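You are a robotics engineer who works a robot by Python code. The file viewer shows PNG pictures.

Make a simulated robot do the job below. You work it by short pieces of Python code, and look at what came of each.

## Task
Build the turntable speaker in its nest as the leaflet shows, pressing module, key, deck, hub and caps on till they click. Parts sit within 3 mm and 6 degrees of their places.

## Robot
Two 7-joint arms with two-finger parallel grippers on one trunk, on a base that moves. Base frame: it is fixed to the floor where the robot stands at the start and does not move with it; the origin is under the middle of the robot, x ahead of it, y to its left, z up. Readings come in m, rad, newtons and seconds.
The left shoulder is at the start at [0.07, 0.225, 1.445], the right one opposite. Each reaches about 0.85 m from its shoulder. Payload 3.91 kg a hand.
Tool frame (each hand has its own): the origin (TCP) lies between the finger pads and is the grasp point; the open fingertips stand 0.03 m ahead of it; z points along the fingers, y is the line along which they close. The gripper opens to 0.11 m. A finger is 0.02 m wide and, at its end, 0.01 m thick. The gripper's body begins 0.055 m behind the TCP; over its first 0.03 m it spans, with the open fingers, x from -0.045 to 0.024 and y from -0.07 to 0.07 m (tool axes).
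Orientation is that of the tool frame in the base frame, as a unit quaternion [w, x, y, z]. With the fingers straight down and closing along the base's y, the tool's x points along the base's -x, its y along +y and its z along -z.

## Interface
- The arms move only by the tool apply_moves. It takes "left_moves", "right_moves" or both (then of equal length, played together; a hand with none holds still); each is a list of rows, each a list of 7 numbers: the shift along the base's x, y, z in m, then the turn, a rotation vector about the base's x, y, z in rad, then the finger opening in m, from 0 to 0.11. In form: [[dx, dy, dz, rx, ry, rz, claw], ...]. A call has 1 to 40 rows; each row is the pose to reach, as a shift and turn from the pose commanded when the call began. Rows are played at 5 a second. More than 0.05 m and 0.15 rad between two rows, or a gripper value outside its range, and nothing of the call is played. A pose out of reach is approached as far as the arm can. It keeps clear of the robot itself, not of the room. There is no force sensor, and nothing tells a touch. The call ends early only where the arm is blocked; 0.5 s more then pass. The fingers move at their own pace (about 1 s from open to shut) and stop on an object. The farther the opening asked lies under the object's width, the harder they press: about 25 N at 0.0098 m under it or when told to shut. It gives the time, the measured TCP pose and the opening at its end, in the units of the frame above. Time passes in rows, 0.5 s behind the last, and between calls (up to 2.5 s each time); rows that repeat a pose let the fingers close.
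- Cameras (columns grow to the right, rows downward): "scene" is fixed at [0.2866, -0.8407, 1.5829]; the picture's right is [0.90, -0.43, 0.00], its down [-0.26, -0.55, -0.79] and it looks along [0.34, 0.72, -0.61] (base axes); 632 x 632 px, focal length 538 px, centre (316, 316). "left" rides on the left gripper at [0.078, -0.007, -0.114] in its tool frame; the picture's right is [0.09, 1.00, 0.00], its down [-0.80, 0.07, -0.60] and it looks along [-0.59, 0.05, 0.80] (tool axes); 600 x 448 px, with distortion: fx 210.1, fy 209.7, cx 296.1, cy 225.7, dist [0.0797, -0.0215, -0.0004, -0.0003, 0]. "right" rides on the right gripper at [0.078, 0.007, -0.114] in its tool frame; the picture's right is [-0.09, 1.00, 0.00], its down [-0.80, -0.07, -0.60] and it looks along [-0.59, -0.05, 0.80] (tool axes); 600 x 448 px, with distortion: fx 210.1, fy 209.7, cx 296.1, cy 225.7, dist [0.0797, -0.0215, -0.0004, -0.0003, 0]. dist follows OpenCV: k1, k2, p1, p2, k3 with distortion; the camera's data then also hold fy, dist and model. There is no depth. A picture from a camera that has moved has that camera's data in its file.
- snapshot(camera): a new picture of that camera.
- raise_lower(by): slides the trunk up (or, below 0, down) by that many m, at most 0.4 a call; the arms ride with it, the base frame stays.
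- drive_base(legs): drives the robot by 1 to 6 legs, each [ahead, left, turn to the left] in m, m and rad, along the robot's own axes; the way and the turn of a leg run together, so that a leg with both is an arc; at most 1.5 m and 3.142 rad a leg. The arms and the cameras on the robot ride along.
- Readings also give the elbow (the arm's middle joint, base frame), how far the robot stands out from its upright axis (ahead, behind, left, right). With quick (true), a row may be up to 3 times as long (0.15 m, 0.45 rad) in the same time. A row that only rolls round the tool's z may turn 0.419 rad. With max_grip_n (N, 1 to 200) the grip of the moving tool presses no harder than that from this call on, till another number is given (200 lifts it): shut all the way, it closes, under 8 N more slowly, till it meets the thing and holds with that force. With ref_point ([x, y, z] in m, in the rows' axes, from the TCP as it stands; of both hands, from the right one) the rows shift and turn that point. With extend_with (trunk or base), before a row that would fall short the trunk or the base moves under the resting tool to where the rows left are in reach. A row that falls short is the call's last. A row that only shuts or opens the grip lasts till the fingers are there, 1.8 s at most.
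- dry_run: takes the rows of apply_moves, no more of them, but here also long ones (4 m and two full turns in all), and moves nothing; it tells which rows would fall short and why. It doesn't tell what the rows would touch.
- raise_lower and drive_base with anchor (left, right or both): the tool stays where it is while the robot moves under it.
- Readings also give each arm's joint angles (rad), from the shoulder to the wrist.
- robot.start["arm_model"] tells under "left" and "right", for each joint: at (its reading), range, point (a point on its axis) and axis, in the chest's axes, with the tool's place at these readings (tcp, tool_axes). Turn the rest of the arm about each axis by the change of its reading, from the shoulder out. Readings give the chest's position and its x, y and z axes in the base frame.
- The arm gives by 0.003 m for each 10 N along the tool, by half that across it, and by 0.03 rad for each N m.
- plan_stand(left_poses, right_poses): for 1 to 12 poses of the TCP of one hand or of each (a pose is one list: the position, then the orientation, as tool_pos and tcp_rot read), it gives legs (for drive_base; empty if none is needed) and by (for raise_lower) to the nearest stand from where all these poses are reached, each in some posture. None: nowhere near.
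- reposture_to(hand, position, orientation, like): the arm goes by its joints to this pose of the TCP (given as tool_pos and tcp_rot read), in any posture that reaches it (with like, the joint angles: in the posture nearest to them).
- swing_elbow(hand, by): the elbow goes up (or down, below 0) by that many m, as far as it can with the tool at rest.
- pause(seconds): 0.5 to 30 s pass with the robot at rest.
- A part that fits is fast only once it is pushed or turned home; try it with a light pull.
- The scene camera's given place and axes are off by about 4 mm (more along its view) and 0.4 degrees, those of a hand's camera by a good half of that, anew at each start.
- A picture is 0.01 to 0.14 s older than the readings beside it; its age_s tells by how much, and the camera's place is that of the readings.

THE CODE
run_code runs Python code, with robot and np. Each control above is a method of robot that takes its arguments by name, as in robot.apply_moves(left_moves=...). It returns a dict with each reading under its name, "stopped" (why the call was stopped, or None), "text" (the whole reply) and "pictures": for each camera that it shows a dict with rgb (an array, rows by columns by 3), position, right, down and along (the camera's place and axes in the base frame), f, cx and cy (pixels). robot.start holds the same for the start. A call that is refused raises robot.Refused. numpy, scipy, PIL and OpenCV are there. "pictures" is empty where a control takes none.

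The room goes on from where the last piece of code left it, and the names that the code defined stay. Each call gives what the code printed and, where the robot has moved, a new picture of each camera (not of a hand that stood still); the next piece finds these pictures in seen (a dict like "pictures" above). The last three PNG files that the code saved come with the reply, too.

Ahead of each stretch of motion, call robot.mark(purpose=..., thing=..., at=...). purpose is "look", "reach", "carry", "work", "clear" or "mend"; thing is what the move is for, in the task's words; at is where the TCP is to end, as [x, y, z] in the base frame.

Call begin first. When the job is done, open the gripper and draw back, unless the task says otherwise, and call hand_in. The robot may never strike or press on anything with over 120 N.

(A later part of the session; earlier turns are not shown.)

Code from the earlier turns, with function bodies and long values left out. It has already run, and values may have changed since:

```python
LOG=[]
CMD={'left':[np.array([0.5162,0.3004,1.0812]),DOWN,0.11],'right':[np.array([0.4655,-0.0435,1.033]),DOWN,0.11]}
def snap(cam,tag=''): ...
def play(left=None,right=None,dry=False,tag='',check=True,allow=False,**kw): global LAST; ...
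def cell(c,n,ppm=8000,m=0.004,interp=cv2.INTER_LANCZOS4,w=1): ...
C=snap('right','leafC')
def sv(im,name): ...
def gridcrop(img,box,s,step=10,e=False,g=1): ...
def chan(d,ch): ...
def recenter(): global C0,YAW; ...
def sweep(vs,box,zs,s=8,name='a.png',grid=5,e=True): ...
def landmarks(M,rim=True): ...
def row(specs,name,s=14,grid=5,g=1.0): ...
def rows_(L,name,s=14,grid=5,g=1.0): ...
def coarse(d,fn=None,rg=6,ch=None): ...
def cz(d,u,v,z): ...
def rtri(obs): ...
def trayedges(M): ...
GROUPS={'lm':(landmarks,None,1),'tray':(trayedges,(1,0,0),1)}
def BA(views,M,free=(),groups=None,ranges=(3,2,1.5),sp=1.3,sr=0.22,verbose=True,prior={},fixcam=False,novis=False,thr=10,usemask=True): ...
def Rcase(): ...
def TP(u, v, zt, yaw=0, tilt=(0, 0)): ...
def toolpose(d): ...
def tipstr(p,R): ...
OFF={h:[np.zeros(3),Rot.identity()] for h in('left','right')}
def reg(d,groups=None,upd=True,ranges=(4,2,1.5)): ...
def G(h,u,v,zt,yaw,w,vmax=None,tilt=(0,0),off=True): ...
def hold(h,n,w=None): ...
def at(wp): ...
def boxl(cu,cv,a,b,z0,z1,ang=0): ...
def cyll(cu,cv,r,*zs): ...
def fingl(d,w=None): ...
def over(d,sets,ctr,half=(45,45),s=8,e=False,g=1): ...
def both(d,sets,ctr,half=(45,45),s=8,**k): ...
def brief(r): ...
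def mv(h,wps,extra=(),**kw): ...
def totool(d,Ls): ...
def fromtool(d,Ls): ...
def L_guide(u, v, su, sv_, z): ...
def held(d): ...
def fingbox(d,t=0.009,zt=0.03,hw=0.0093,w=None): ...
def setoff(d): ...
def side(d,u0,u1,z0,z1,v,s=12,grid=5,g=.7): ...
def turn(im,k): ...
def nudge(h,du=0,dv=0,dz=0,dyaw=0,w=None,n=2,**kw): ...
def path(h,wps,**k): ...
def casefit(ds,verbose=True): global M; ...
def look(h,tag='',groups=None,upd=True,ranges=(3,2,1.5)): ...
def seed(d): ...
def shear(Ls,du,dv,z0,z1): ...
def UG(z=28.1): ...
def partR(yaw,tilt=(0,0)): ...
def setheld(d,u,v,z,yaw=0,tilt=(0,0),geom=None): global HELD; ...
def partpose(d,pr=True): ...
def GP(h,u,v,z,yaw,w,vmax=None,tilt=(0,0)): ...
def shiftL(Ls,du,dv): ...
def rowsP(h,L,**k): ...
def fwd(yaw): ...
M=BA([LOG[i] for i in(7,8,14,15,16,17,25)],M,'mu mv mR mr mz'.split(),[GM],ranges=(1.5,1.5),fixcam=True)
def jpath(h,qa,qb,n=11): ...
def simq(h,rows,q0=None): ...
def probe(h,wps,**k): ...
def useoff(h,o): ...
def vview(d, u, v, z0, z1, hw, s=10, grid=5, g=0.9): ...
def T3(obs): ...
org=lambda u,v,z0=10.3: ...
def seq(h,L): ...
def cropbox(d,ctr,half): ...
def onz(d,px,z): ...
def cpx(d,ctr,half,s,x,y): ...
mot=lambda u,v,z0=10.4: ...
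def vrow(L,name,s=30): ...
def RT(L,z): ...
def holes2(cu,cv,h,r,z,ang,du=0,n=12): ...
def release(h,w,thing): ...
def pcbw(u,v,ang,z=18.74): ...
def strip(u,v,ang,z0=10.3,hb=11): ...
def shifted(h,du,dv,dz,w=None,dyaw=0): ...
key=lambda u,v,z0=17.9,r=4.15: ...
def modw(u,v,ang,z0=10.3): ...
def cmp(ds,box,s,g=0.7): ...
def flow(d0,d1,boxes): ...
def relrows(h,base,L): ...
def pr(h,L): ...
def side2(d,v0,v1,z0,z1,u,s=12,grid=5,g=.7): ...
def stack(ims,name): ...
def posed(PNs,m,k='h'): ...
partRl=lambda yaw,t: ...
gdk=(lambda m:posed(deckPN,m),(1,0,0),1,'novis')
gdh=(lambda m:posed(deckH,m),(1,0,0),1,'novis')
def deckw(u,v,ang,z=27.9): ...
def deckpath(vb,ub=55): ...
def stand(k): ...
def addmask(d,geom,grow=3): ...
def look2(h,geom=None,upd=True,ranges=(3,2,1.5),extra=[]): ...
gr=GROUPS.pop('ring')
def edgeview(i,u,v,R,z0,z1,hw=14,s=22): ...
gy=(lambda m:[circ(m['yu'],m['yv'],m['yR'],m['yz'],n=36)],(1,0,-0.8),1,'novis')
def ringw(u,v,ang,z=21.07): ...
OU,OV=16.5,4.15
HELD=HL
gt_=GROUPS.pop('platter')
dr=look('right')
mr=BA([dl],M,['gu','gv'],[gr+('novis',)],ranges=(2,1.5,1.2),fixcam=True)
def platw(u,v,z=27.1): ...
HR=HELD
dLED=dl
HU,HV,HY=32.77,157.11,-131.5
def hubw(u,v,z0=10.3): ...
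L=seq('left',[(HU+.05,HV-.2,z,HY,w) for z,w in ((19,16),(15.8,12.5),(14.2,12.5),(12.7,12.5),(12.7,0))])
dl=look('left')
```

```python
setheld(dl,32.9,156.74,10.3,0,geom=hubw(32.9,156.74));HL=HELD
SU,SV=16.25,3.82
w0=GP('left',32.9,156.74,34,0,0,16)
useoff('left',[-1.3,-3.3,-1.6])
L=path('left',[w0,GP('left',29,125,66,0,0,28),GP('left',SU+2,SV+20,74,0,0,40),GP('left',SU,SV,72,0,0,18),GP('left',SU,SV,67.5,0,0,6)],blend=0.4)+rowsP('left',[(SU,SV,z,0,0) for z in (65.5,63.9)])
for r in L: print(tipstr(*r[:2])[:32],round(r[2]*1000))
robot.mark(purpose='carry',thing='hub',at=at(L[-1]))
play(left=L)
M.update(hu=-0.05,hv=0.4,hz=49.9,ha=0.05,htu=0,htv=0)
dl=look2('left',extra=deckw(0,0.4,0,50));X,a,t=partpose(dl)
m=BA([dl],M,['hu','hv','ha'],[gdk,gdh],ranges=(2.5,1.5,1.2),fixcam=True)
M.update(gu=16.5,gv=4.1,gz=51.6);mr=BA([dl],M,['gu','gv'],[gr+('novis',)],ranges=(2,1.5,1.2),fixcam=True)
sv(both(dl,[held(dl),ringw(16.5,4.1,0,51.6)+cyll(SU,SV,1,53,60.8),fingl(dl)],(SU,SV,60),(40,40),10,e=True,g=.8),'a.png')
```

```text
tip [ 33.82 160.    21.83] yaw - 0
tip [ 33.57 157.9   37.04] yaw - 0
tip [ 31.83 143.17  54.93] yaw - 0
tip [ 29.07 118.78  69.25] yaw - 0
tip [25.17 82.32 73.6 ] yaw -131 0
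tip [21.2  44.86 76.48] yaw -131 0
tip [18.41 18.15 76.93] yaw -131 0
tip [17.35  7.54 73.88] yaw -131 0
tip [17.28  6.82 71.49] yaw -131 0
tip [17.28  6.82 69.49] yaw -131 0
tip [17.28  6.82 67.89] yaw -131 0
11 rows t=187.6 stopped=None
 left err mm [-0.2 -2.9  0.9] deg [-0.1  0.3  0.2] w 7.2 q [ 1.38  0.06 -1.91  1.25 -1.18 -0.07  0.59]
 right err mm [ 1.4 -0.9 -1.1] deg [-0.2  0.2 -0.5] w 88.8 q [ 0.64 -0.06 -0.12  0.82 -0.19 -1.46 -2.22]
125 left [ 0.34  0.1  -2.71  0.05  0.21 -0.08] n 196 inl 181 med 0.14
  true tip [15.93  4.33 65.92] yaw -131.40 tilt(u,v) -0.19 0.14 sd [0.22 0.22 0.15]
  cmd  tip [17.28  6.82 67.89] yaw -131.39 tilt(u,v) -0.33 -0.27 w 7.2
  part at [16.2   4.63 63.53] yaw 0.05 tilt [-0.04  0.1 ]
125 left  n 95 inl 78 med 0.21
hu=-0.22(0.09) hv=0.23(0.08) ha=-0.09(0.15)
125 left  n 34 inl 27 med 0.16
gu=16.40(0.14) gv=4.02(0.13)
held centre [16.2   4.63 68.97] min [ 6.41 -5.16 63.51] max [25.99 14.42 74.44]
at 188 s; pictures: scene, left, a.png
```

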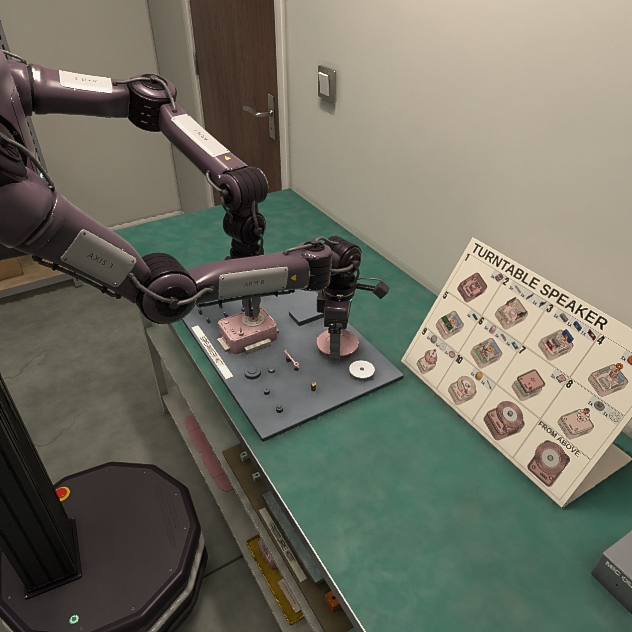

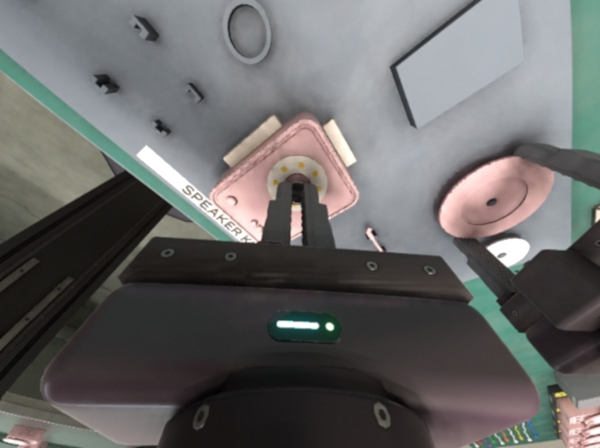

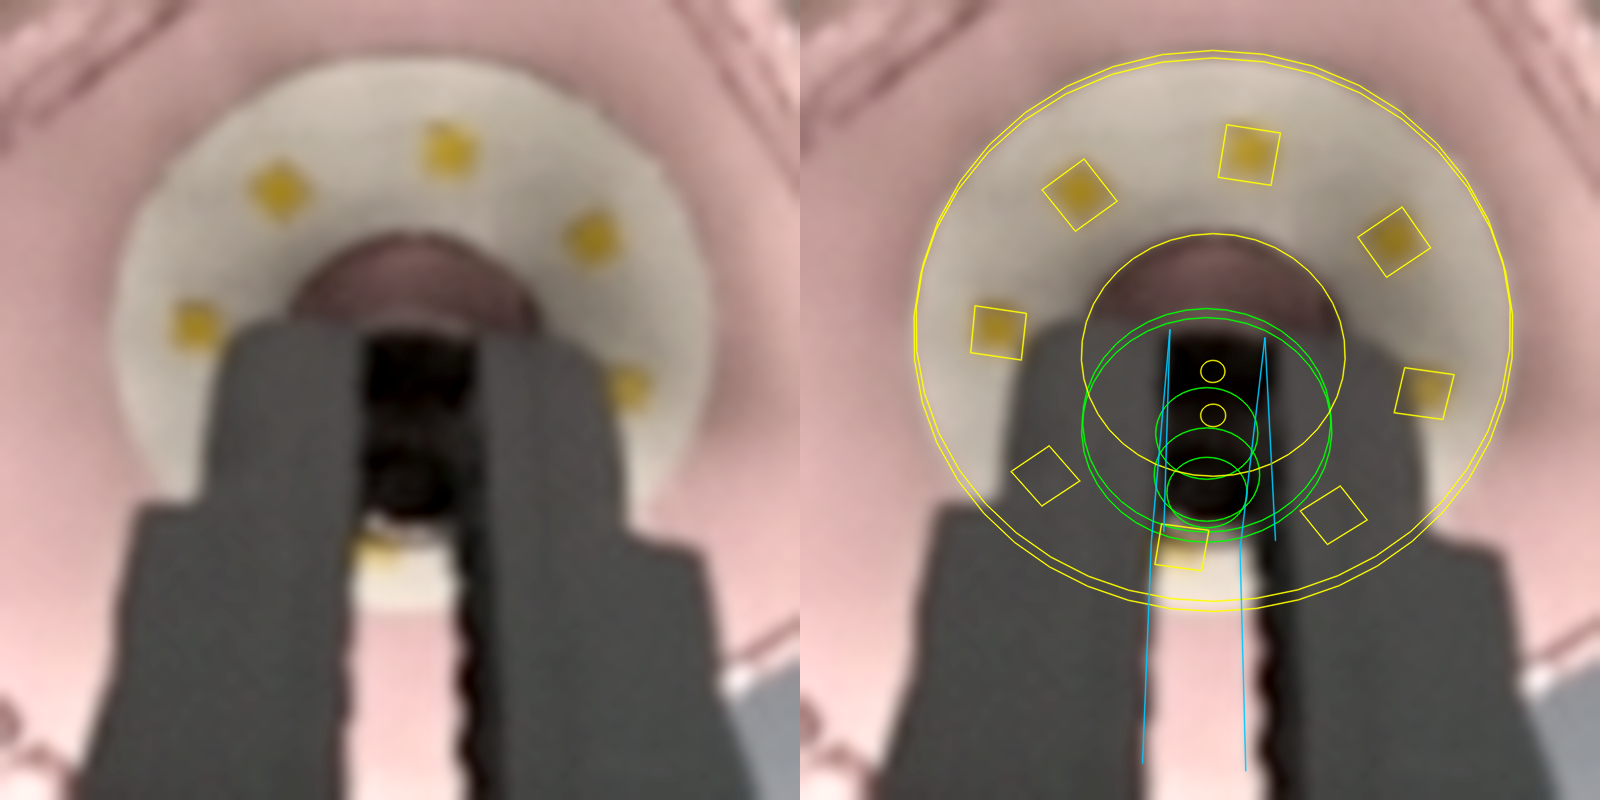

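```python
useoff('left',[-1.3,-2.9,-1.75])
SU,SV=16.35,3.9
L=rowsP('left',[(SU,SV,z,0,0) for z in (62.3,61.0,59.7,58.3)])
robot.mark(purpose='carry',thing='hub',at=at(L[-1]))
play(left=L)
dH0=dl;dl=look2('left',extra=deckw(0,0.4,0,50),upd=False);X,a,t=partpose(dl)
sv(both(dl,[held(dl),ringw(16.5,4.1,0,51.6)+cyll(SU,SV,1,53,60.8),fingl(dl)],(SU,SV,58),(40,40),10,e=True,g=.8),'a.png')
```

```text
4 rows t=188.7 stopped=None
 left err mm [ 0.3 -3.5  0.8] deg [-0.2  0.4  0.3] w 7.2 q [ 1.37  0.05 -1.91  1.23 -1.17 -0.08  0.58]
 right err mm [ 1.4 -0.9 -1.1] deg [-0.2  0.2 -0.3] w 88.8 q [ 0.64 -0.06 -0.12  0.82 -0.19 -1.46 -2.22]
126 left [-0.75  0.27 -1.14 -0.01  0.29 -0.1 ] n 192 inl 175 med 0.13
  true tip [15.81  3.43 60.59] yaw -131.39 tilt(u,v) -0.18 0.16 sd [0.22 0.21 0.15]
  cmd  tip [17.38  6.5  62.44] yaw -131.45 tilt(u,v) -0.29 -0.37 w 7.2
  part at [16.08  3.73 58.2 ] yaw 0.06 tilt [-0.03  0.11]
held centre [16.08  3.73 63.64] min [ 6.29 -6.06 58.18] max [25.87 13.52 69.11]
at 189 s; pictures: scene, left, a.png
```

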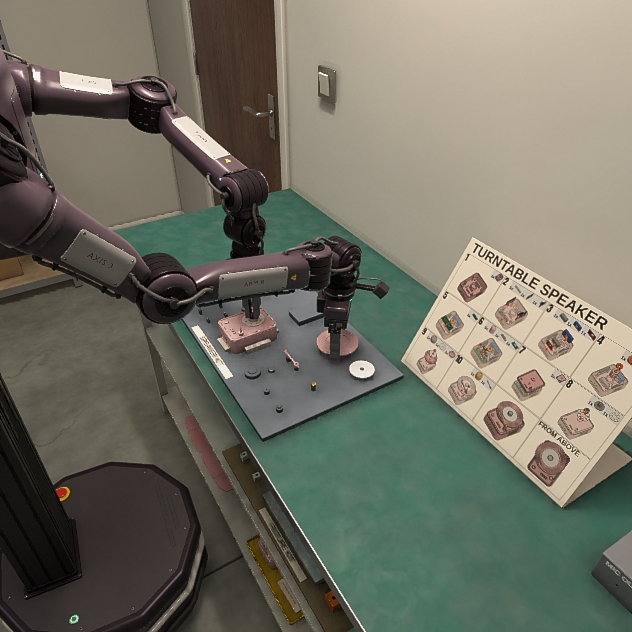

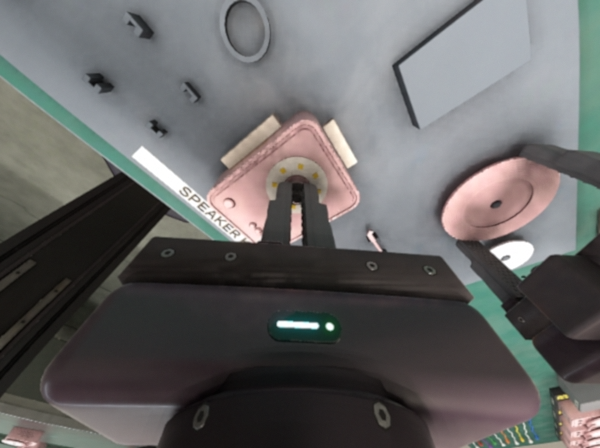

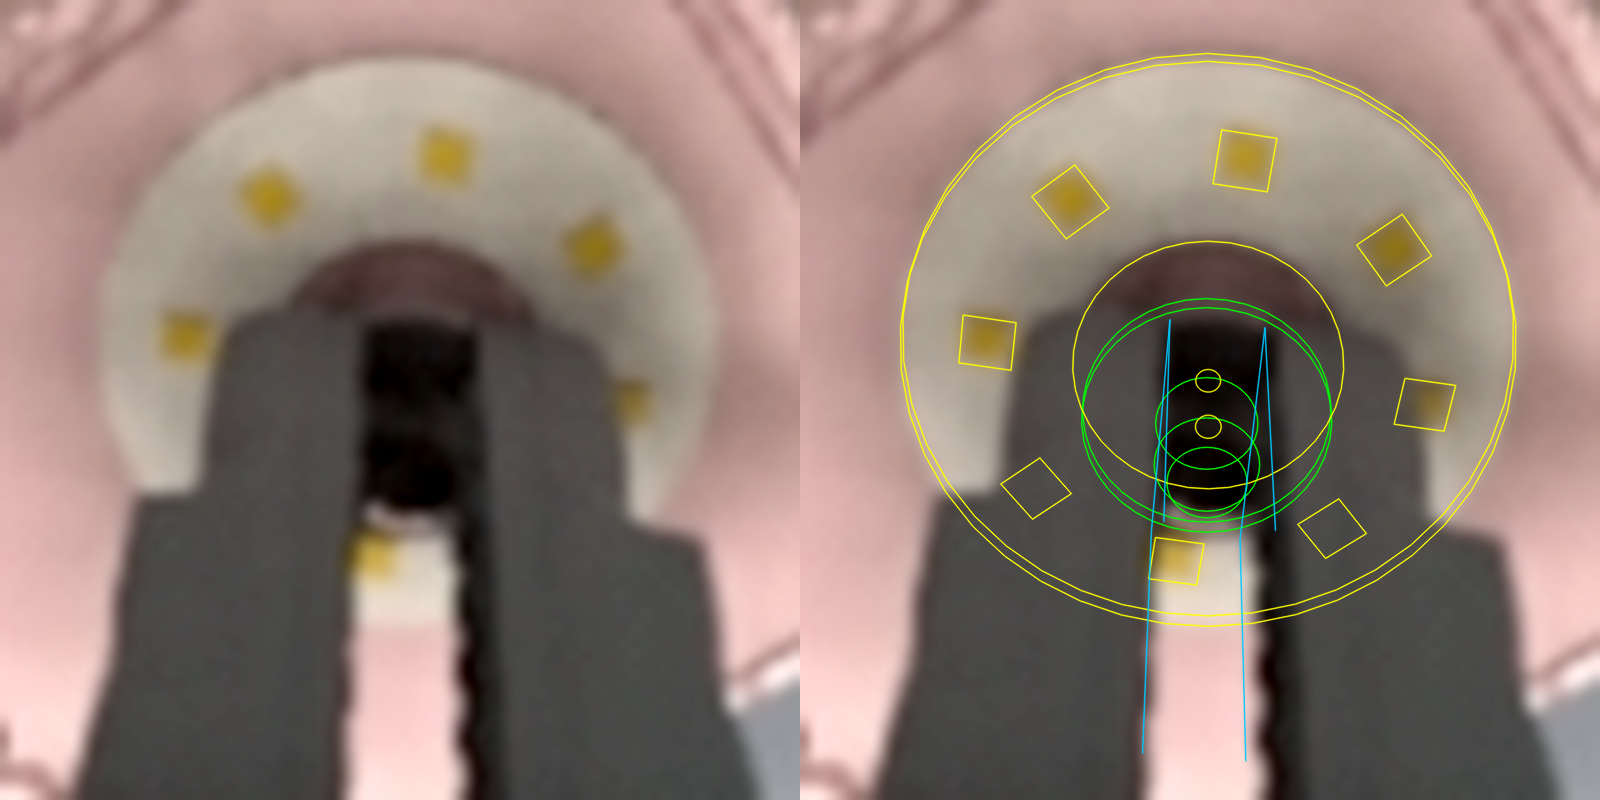

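```python
L=rowsP('left',[(SU,SV,z,0,0) for z in (56.5,54.8,53,51,48.7,46.4)])
robot.mark(purpose='work',thing='hub',at=at(GP('left',SU,SV,53.8,0,0)))
play(left=L)
dH1=dl;dl=look2('left',extra=deckw(0,0.4,0,50),upd=False);X,a,t=partpose(dl)
sv(both(dl,[held(dl),ringw(16.5,4.1,0,51.6)+cyll(SU,SV,1,53,60.8),fingl(dl)],(SU,SV,56),(40,40),10,e=True,g=.8),'a.png')
flow(dH1,dl,[(290,182,303,210)])
```

```text
6 rows t=190.0 stopped=None
 left err mm [-0.3 -4.3  6.8] deg [-0.2  0.2  0.4] w 7.2 q [ 1.36  0.04 -1.92  1.21 -1.16 -0.08  0.57]
 right err mm [ 0.1 -1.   0.6] deg [-0.3  0.1 -0.3] w 88.8 q [ 0.64 -0.06 -0.12  0.81 -0.19 -1.45 -2.22]
127 left [ 0.64 -0.91 -1.7   0.05  0.33 -0.02] n 203 inl 190 med 0.14
  true tip [16.23  3.32 55.29] yaw -131.35 tilt(u,v) -0.26 0.00 sd [0.2  0.19 0.14]
  cmd  tip [17.38  6.5  50.54] yaw -131.45 tilt(u,v) -0.29 -0.37 w 7.2
  part at [16.51  3.62 52.9 ] yaw 0.10 tilt [-0.11 -0.04]
held centre [16.51  3.62 58.34] min [ 6.71 -6.17 52.88] max [26.3  13.41 63.8 ]
(290, 182, 303, 210) shift px (-0.125, 0.0) corr 0.98
at 190 s; pictures: scene, left, a.png
```

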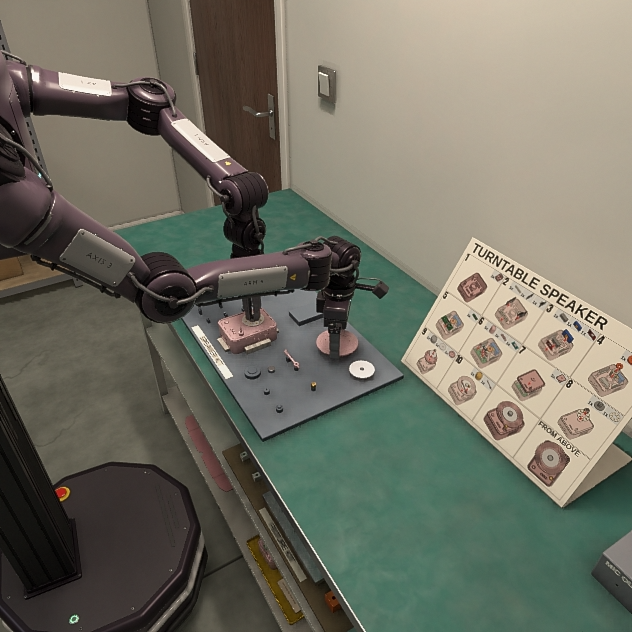

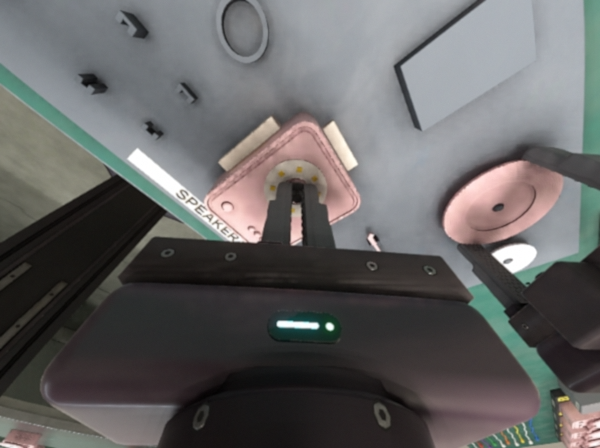

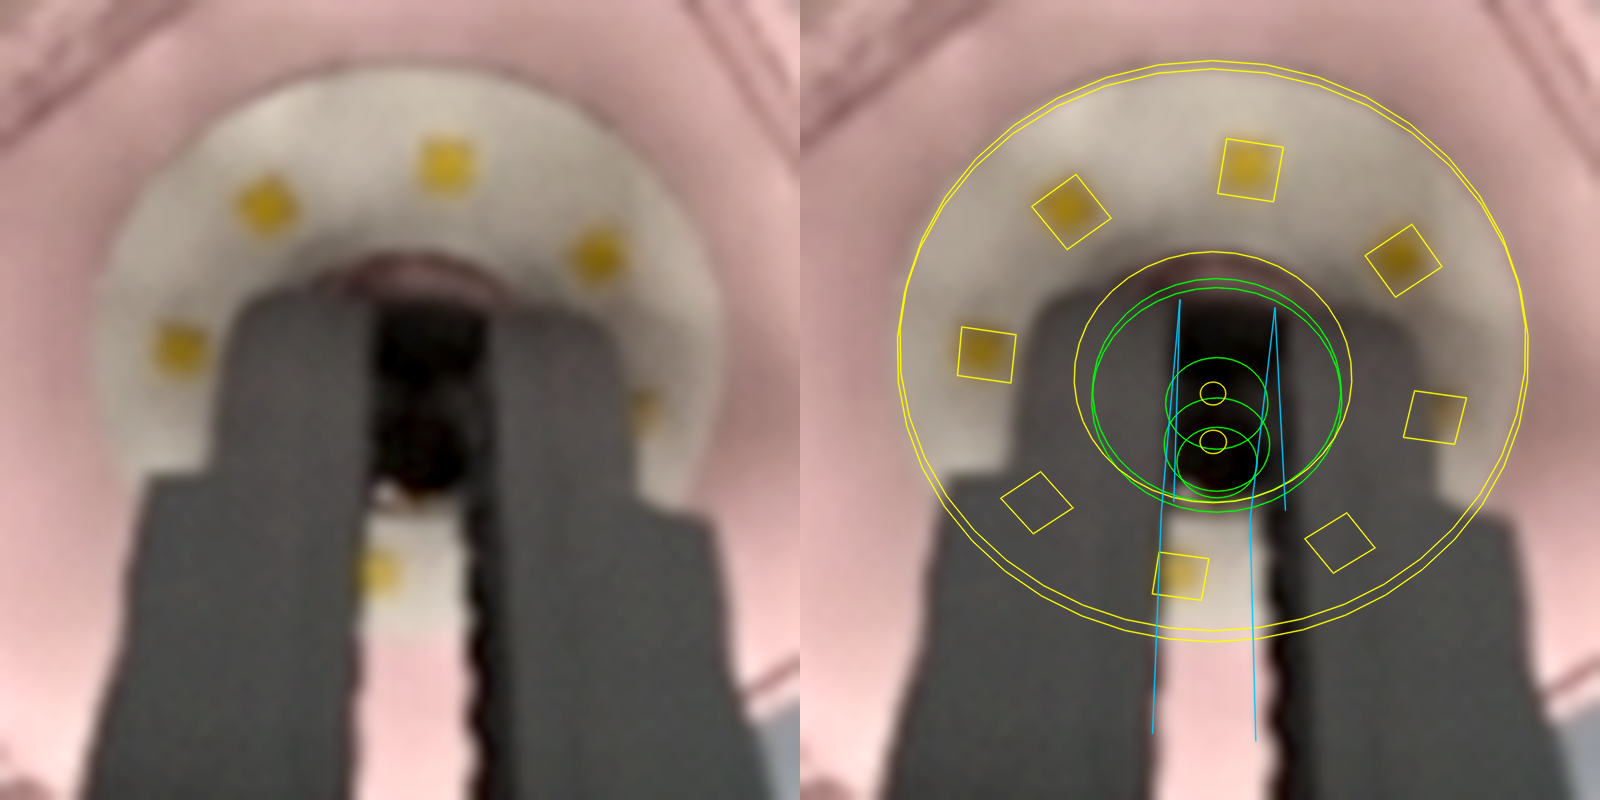

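```python
L=rowsP('left',[(SU,SV,z,0,0) for z in (50.5,53.5,55.7)])
robot.mark(purpose='work',thing='hub',at=at(L[-1]))
play(left=L)
dH2=dl;dl=look2('left',extra=deckw(0,0.4,0,50),upd=False);X,a,t=partpose(dl)
flow(dH2,dl,[(290,182,303,210),(270,160,325,180),(215,170,250,215),(222,5,272,65)])
```

```text
3 rows t=191.4 stopped=None
 left err mm [-0.2 -2.6 -1.1] deg [-0.2  0.4  0.3] w 7.2 q [ 1.36  0.05 -1.92  1.22 -1.16 -0.08  0.58]
 right err mm [ 0.8 -0.6 -1. ] deg [-0.2  0.2 -0.5] w 88.8 q [ 0.64 -0.06 -0.12  0.82 -0.19 -1.46 -2.22]
128 left [-0.91  0.22 -1.8   0.11  0.25 -0.03] n 190 inl 175 med 0.14
  true tip [15.89  3.67 56.55] yaw -131.40 tilt(u,v) -0.19 0.18 sd [0.21 0.2  0.14]
  cmd  tip [17.38  6.5  59.84] yaw -131.45 tilt(u,v) -0.29 -0.37 w 7.2
  part at [16.16  3.97 54.16] yaw 0.05 tilt [-0.04  0.14]
(290, 182, 303, 210) shift px (0.0, 0.0) corr 1.00
(270, 160, 325, 180) shift px (0.125, -0.375) corr 0.97
(215, 170, 250, 215) shift px (0.875, -0.75) corr 0.99
(222, 5, 272, 65) shift px (1.375, 0.125) corr 0.98
at 191 s; pictures: scene
```

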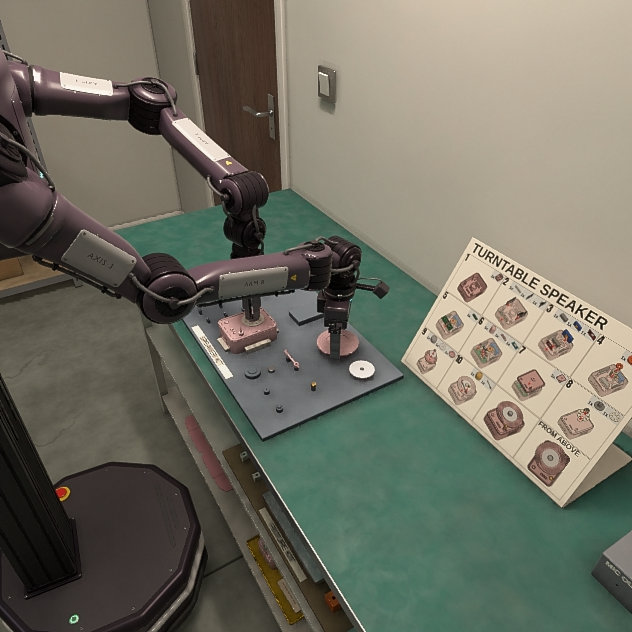

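```python
L=rowsP('left',[(SU,SV,53.2,0,0),(SU,SV,53.2,0,12)])
robot.mark(purpose='clear',thing='hub',at=at(L[-1]))
play(left=L)
dl=look2('left',extra=deckw(0,0.4,0,50),upd=False);dHub=dl
sv(both(dl,[hubw(16.3,3.85,53.1),fingl(dl)],(SU,SV,56),(24,24),16,e=True,g=.7),'a.png')
L=path('left',[G('left',16.1,3.6,74,-131.4,12,16),G('left',14,60,82,-142,16),G('left',10,205,82,-176,30)],blend=0.4)
w0=GP('right',151.15,-134.52,46,0,0,12)
useoff('right',[0.4,-0.4,-2.15])
TU,TV=16.3,3.85
Rr=hold('right',1)+path('right',[w0,GP('right',125,-120,76,6,0,22),GP('right',45,-55,80,26,0,40),GP('right',TU+2,TV-5,79,32,0,30),GP('right',TU,TV,75.5,32,0,7)],blend=0.4)+rowsP('right',[(TU,TV,z,32,0) for z in (73.6,72)])
for i in range(max(len(L),len(Rr))): print(tipstr(*L[min(i,len(L)-1)][:2])[:38],'|',tipstr(*Rr[min(i,len(Rr)-1)][:2])[:40])
r=play(left=L,right=Rr,dry=True)
```

```text
2 rows t=192.4 stopped=None
 left err mm [-1.4 -4.1 -0.4] deg [0.4 0.2 0.3] w 12.3 q [ 1.36  0.04 -1.92  1.22 -1.17 -0.08  0.58]
 right err mm [ 0.5 -0.8 -1. ] deg [-0.2  0.2 -0.5] w 88.8 q [ 0.64 -0.06 -0.12  0.82 -0.19 -1.46 -2.22]
129 left [-0.31  0.54 -1.65  0.01  0.13 -0.02] n 189 inl 174 med 0.13
  true tip [16.06  3.56 55.44] yaw -131.41 tilt(u,v) 0.27 -0.01 sd [0.21 0.2  0.14]
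  cmd  tip [17.38  6.5  57.34] yaw -131.45 tilt(u,v) -0.29 -0.37 w 12.3
tip [17.38  6.64 63.71] yaw -131.45 ti | tip [ 151.79 -134.53   25.1 ] yaw 140.32
tip [17.05 15.72 75.41] yaw -133.13 ti | tip [ 151.79 -134.53   30.1 ] yaw 140.32
tip [15.87 47.81 81.43] yaw -139.21 ti | tip [ 151.02 -134.11   40.86] yaw 140.49
tip [14.83 80.13 83.66] yaw -146.06 ti | tip [ 142.5  -129.45   53.94] yaw 142.35
tip [ 14.03 108.84  83.75] yaw -152.77 | tip [ 128.69 -121.57   67.44] yaw 145.41
tip [ 13.23 138.07  83.75] yaw -159.62 | tip [ 107.24 -105.59   73.94] yaw 150.61
tip [ 12.42 167.29  83.75] yaw -166.47 | tip [ 79.45 -83.09  75.53] yaw 157.55 ti
tip [ 11.65 195.23  83.75] yaw -173.02 | tip [ 53.07 -60.69  76.78] yaw 164.12 ti
tip [ 11.3  207.9   83.75] yaw -175.99 | tip [ 35.37 -36.27  76.93] yaw 168.33 ti
tip [ 11.3  207.9   83.75] yaw -175.99 | tip [ 23.13 -11.81  76.36] yaw 171.07 ti
tip [ 11.3  207.9   83.75] yaw -175.99 | tip [16.73  1.6  74.32] yaw 172.27 tilt(
tip [ 11.3  207.9   83.75] yaw -175.99 | tip [15.64  4.21 72.79] yaw 172.32 tilt(
tip [ 11.3  207.9   83.75] yaw -175.99 | tip [15.64  4.21 70.89] yaw 172.32 tilt(
tip [ 11.3  207.9   83.75] yaw -175.99 | tip [15.64  4.21 69.29] yaw 172.32 tilt(
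14 rows; every row is in reach
at 192 s; pictures: scene, left, a.png
```

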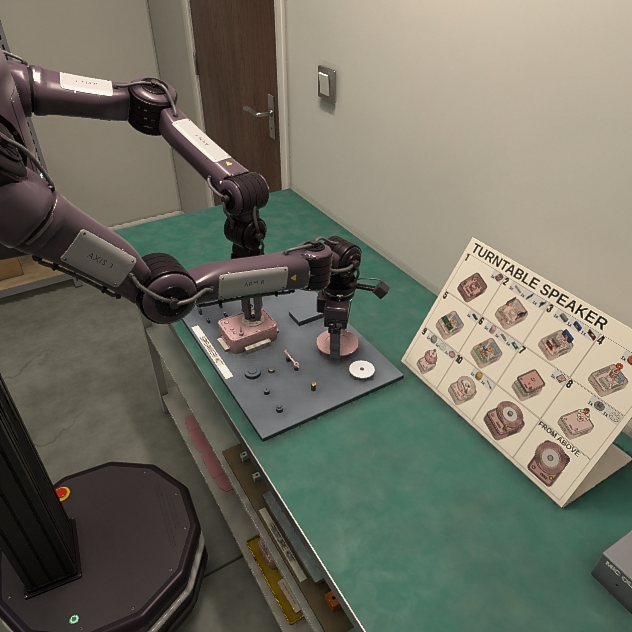

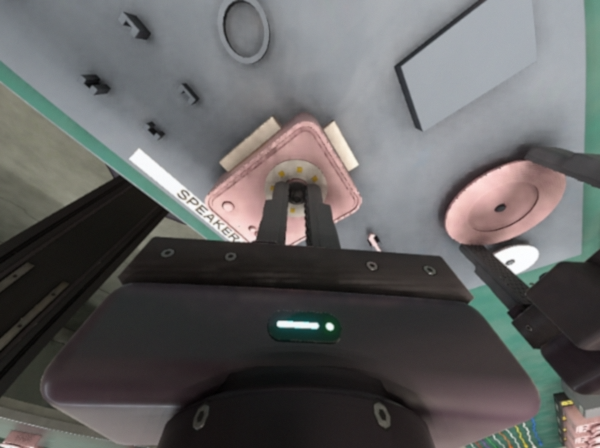

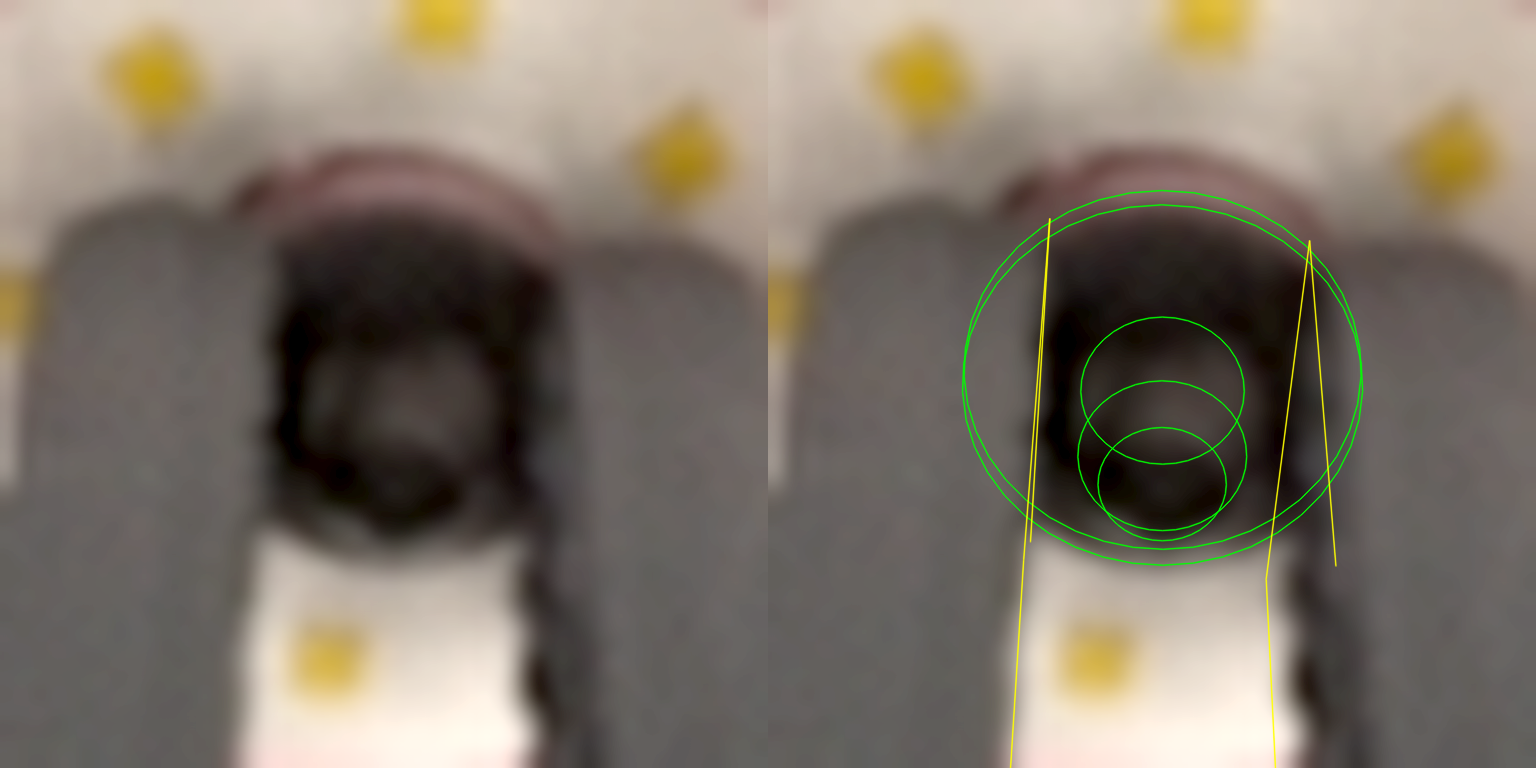

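```python
import inspect
print(OFF, CMD)
print(len(L),len(Rr))
print(L[0],L[-1]); print(Rr[0],Rr[-1])
cell(C,9,7500,w=2)
```

```text
{'left': [array([-0.00100571, -0.00301472, -0.00175   ]), Rotation.from_matrix(array([[ 0.99997306,  0.00009284,  0.00734017],
                            [-0.00008075,  0.99999864, -0.00164738],
                            [-0.00734031,  0.00164674,  0.9999717 ]]))], 'right': [array([ 0.00043773, -0.00035832, -0.00215   ]), Rotation.from_matrix(array([[ 0.99996826,  0.00790228,  0.00102077],
                            [-0.00790375,  0.99996773,  0.00144103],
                            [-0.00100935, -0.00144906,  0.99999844]]))]} {'left': [array([0.57111742, 0.08858139, 0.88733988]), Rotation.from_matrix(array([[ 0.58422954,  0.81155927,  0.00688403],
                            [ 0.81158831, -0.58421372, -0.00432892],
                            [ 0.00050857,  0.00811608, -0.99996693]])), 0.012], 'right': [array([ 0.7190111 , -0.03854425,  0.85509993]), Rotation.from_matrix(array([[ 0.82922864, -0.55890568,  0.00207367],
                            [-0.55890721, -0.82923018,  0.00019712],
                            [ 0.00160938, -0.00132245, -0.99999783]])), 0.0]}
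9 14
[array([0.57110149, 0.088696  , 0.89370436]), Rotation.from_matrix(array([[ 0.584359  ,  0.81146472,  0.00704113],
                            [ 0.81149414, -0.58435064, -0.00340456],
                            [ 0.00135181,  0.00770332, -0.99996942]])), 0.012] [array([0.5450657 , 0.2883041 , 0.91374915]), Rotation.from_matrix(array([[ 0.9856726 ,  0.16851009,  0.00734031],
                            [ 0.16852632, -0.98569578, -0.00164674],
                            [ 0.00695782,  0.00286018, -0.9999717 ]])), 0.03]
[array([ 0.7190111 , -0.03854425,  0.85509993]), Rotation.from_matrix(array([[ 0.82922864, -0.55890568,  0.00207367],
                            [-0.55890721, -0.82923018,  0.00019712],
                            [ 0.00160938, -0.00132245, -0.99999783]])), 0.0] [array([0.56975076, 0.08597508, 0.89928949]), Rotation.from_matrix(array([[ 0.99939953, -0.03455359,  0.00257537],
                            [-0.03455614, -0.99940231,  0.00095135],
                            [ 0.00254096, -0.00103978, -0.99999623]])), 0.0]
at 192 s; pictures: none, as the robot has not moved
```

```python
sv(cell(C,9,7500,w=2),'a.png');sv(cell(C,11,7500,w=2),'b.png')
```

```text
at 192 s; pictures: a.png, b.png
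```

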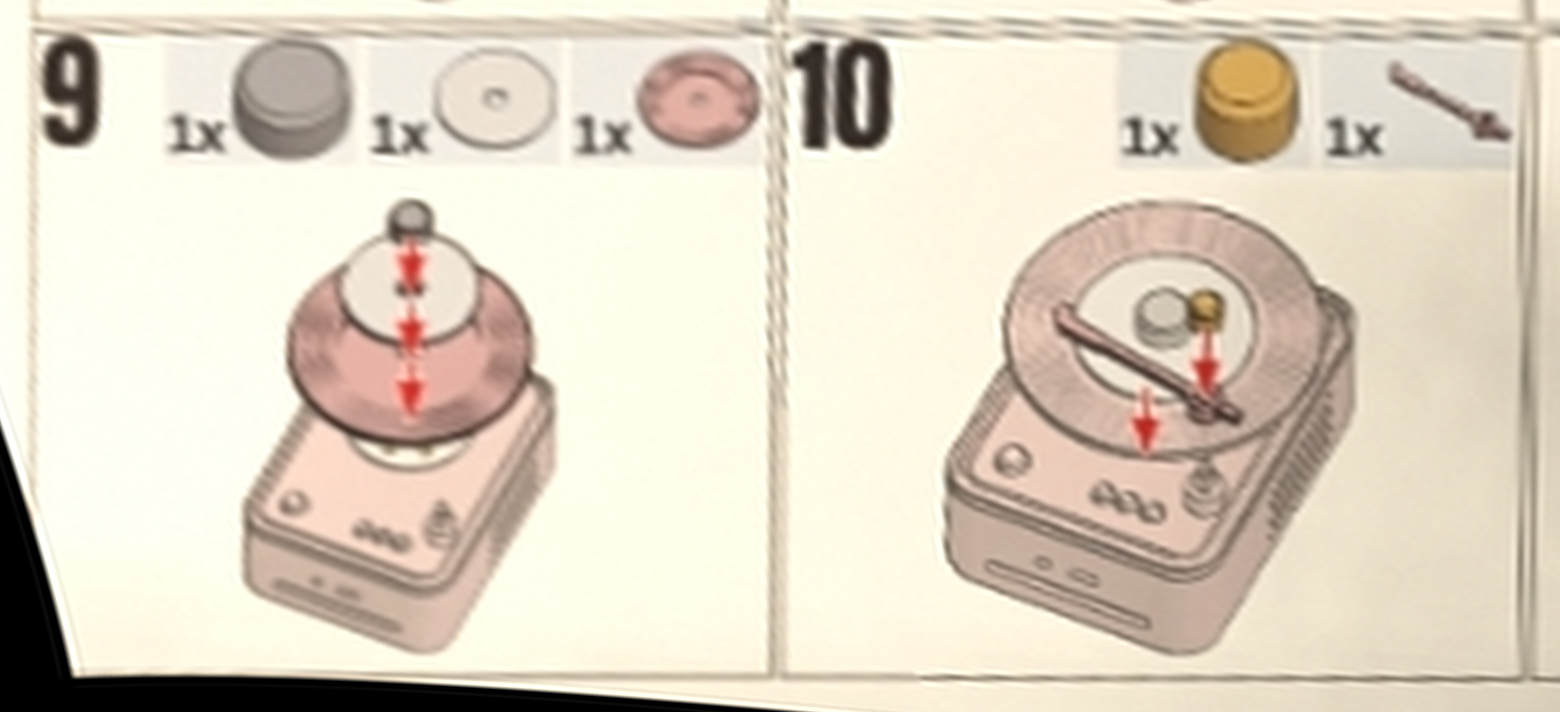

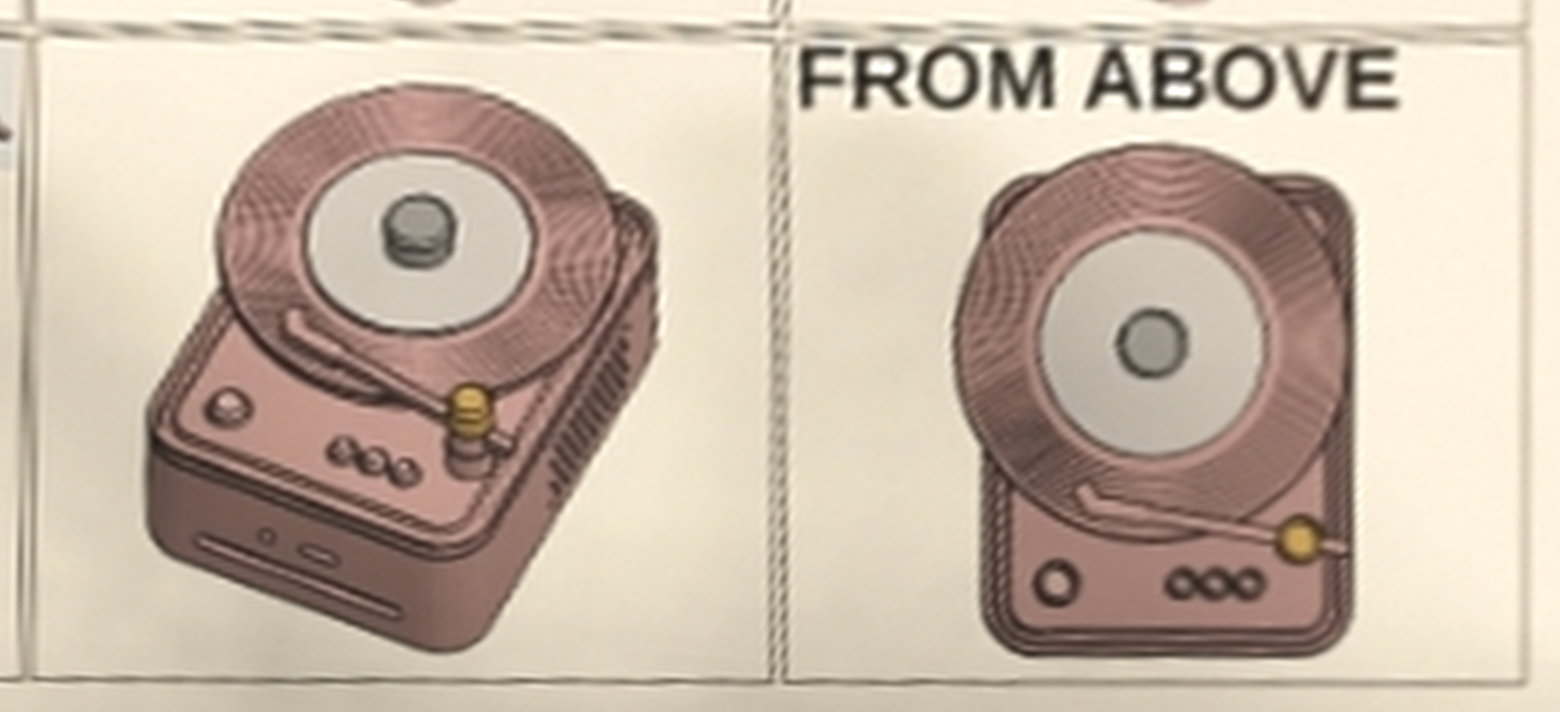

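```python
robot.mark(purpose='carry',thing='platter',at=at(Rr[-1]))
play(left=L,right=Rr)
HELD=HR
d=look2('right',HR,extra=deckw(0,0.4,0,50)); dR=d
partpose(d); w=held(d)
dl=look2('left',extra=deckw(0,0.4,0,50)+w)
sv(both(d,[w,hubw(16.3,3.85,53.1)],(16,4,66),(60,60),6),'a.png')
```

```text
14 rows t=196.3 stopped=None
 left err mm [ 0.5 -3.7  0.4] deg [ 0.1  0.1 -0.1] w 30.6 q [ 1.6   0.62 -2.16  1.74 -1.   -0.07 -0.31]
 right err mm [ 0.5 -0.8  0.7] deg [-0.2 -0.2 -0.7] w 88.8 q [ 0.19 -0.14 -0.34  1.52 -0.41 -1.75 -2.33]
130 right [-1.29 -0.53 -2.06  0.26  0.   -0.  ] n 168 inl 163 med 0.10
  true tip [15.71  3.32 67.52] yaw 171.77 tilt(u,v) 0.03 -0.48 sd [0.37 0.2  0.25]
  cmd  tip [15.64  4.21 69.29] yaw 172.32 tilt(u,v) 0.04 -0.15 w 88.8
  part at [15.93  3.35 72.38] yaw 31.90 tilt [ 0.07 -0.39]
held centre [15.94  3.35 70.98] min [-29.45 -42.04  69.27] max [61.33 48.73 72.7 ]
131 left [-0.21 -0.87 -2.77  0.14  0.02  0.09] n 178 inl 168 med 0.12
  true tip [ 10.74 204.29  81.34] yaw -176.28 tilt(u,v) 0.17 -0.42 sd [0.44 0.37 0.22]
  cmd  tip [ 11.3  207.9   83.75] yaw -175.99 tilt(u,v) -0.14 -0.41 w 30.6
at 196 s; pictures: scene, right, left, a.png
```

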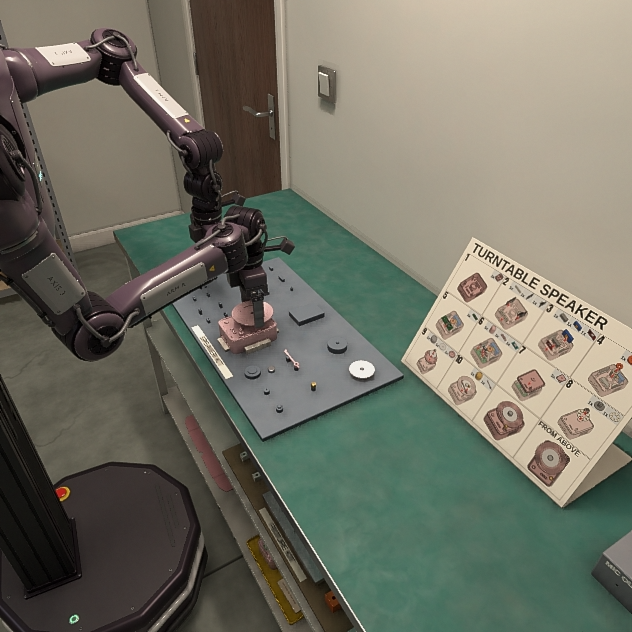

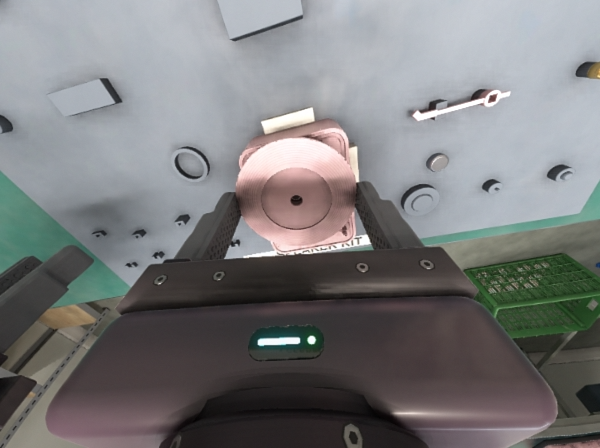

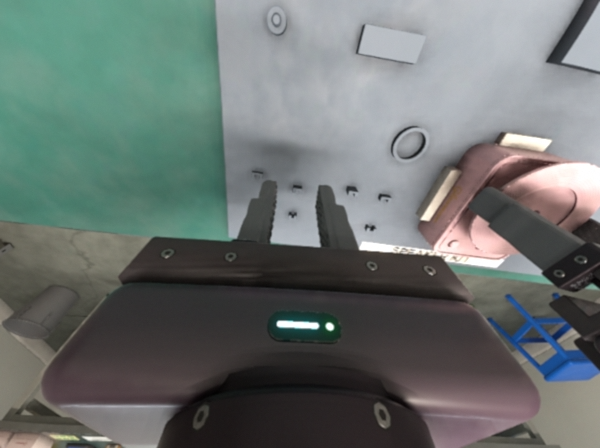

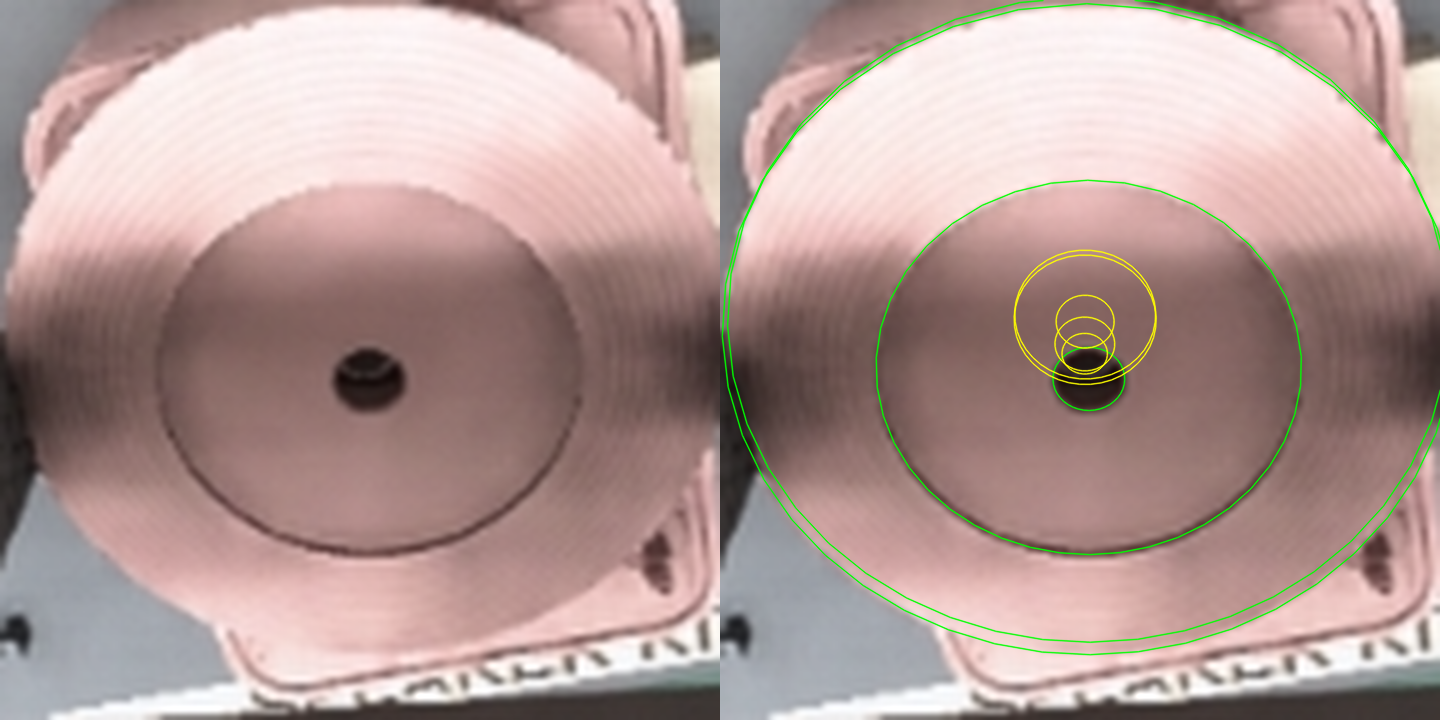

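```python
sv(both(dl,[w,hubw(16.3,3.85,53.1)],(16,4,66),(60,60),6),'a.png')
ds=snap('scene','');ds['i']=len(LOG)-1
sv(gridcrop(ds['rgb'],(205,280,295,365),10,0,False,1),'b.png')
sv(both(dR,[w,hubw(16.3,3.85,53.1)],(16,4,70),(14,14),24,e=True,g=.6),'c.png')
print(OFF['right'][0])
```

```text
[ 0.00015379 -0.00088531 -0.00176939]
at 196 s; pictures: a.png, b.png, c.png
```

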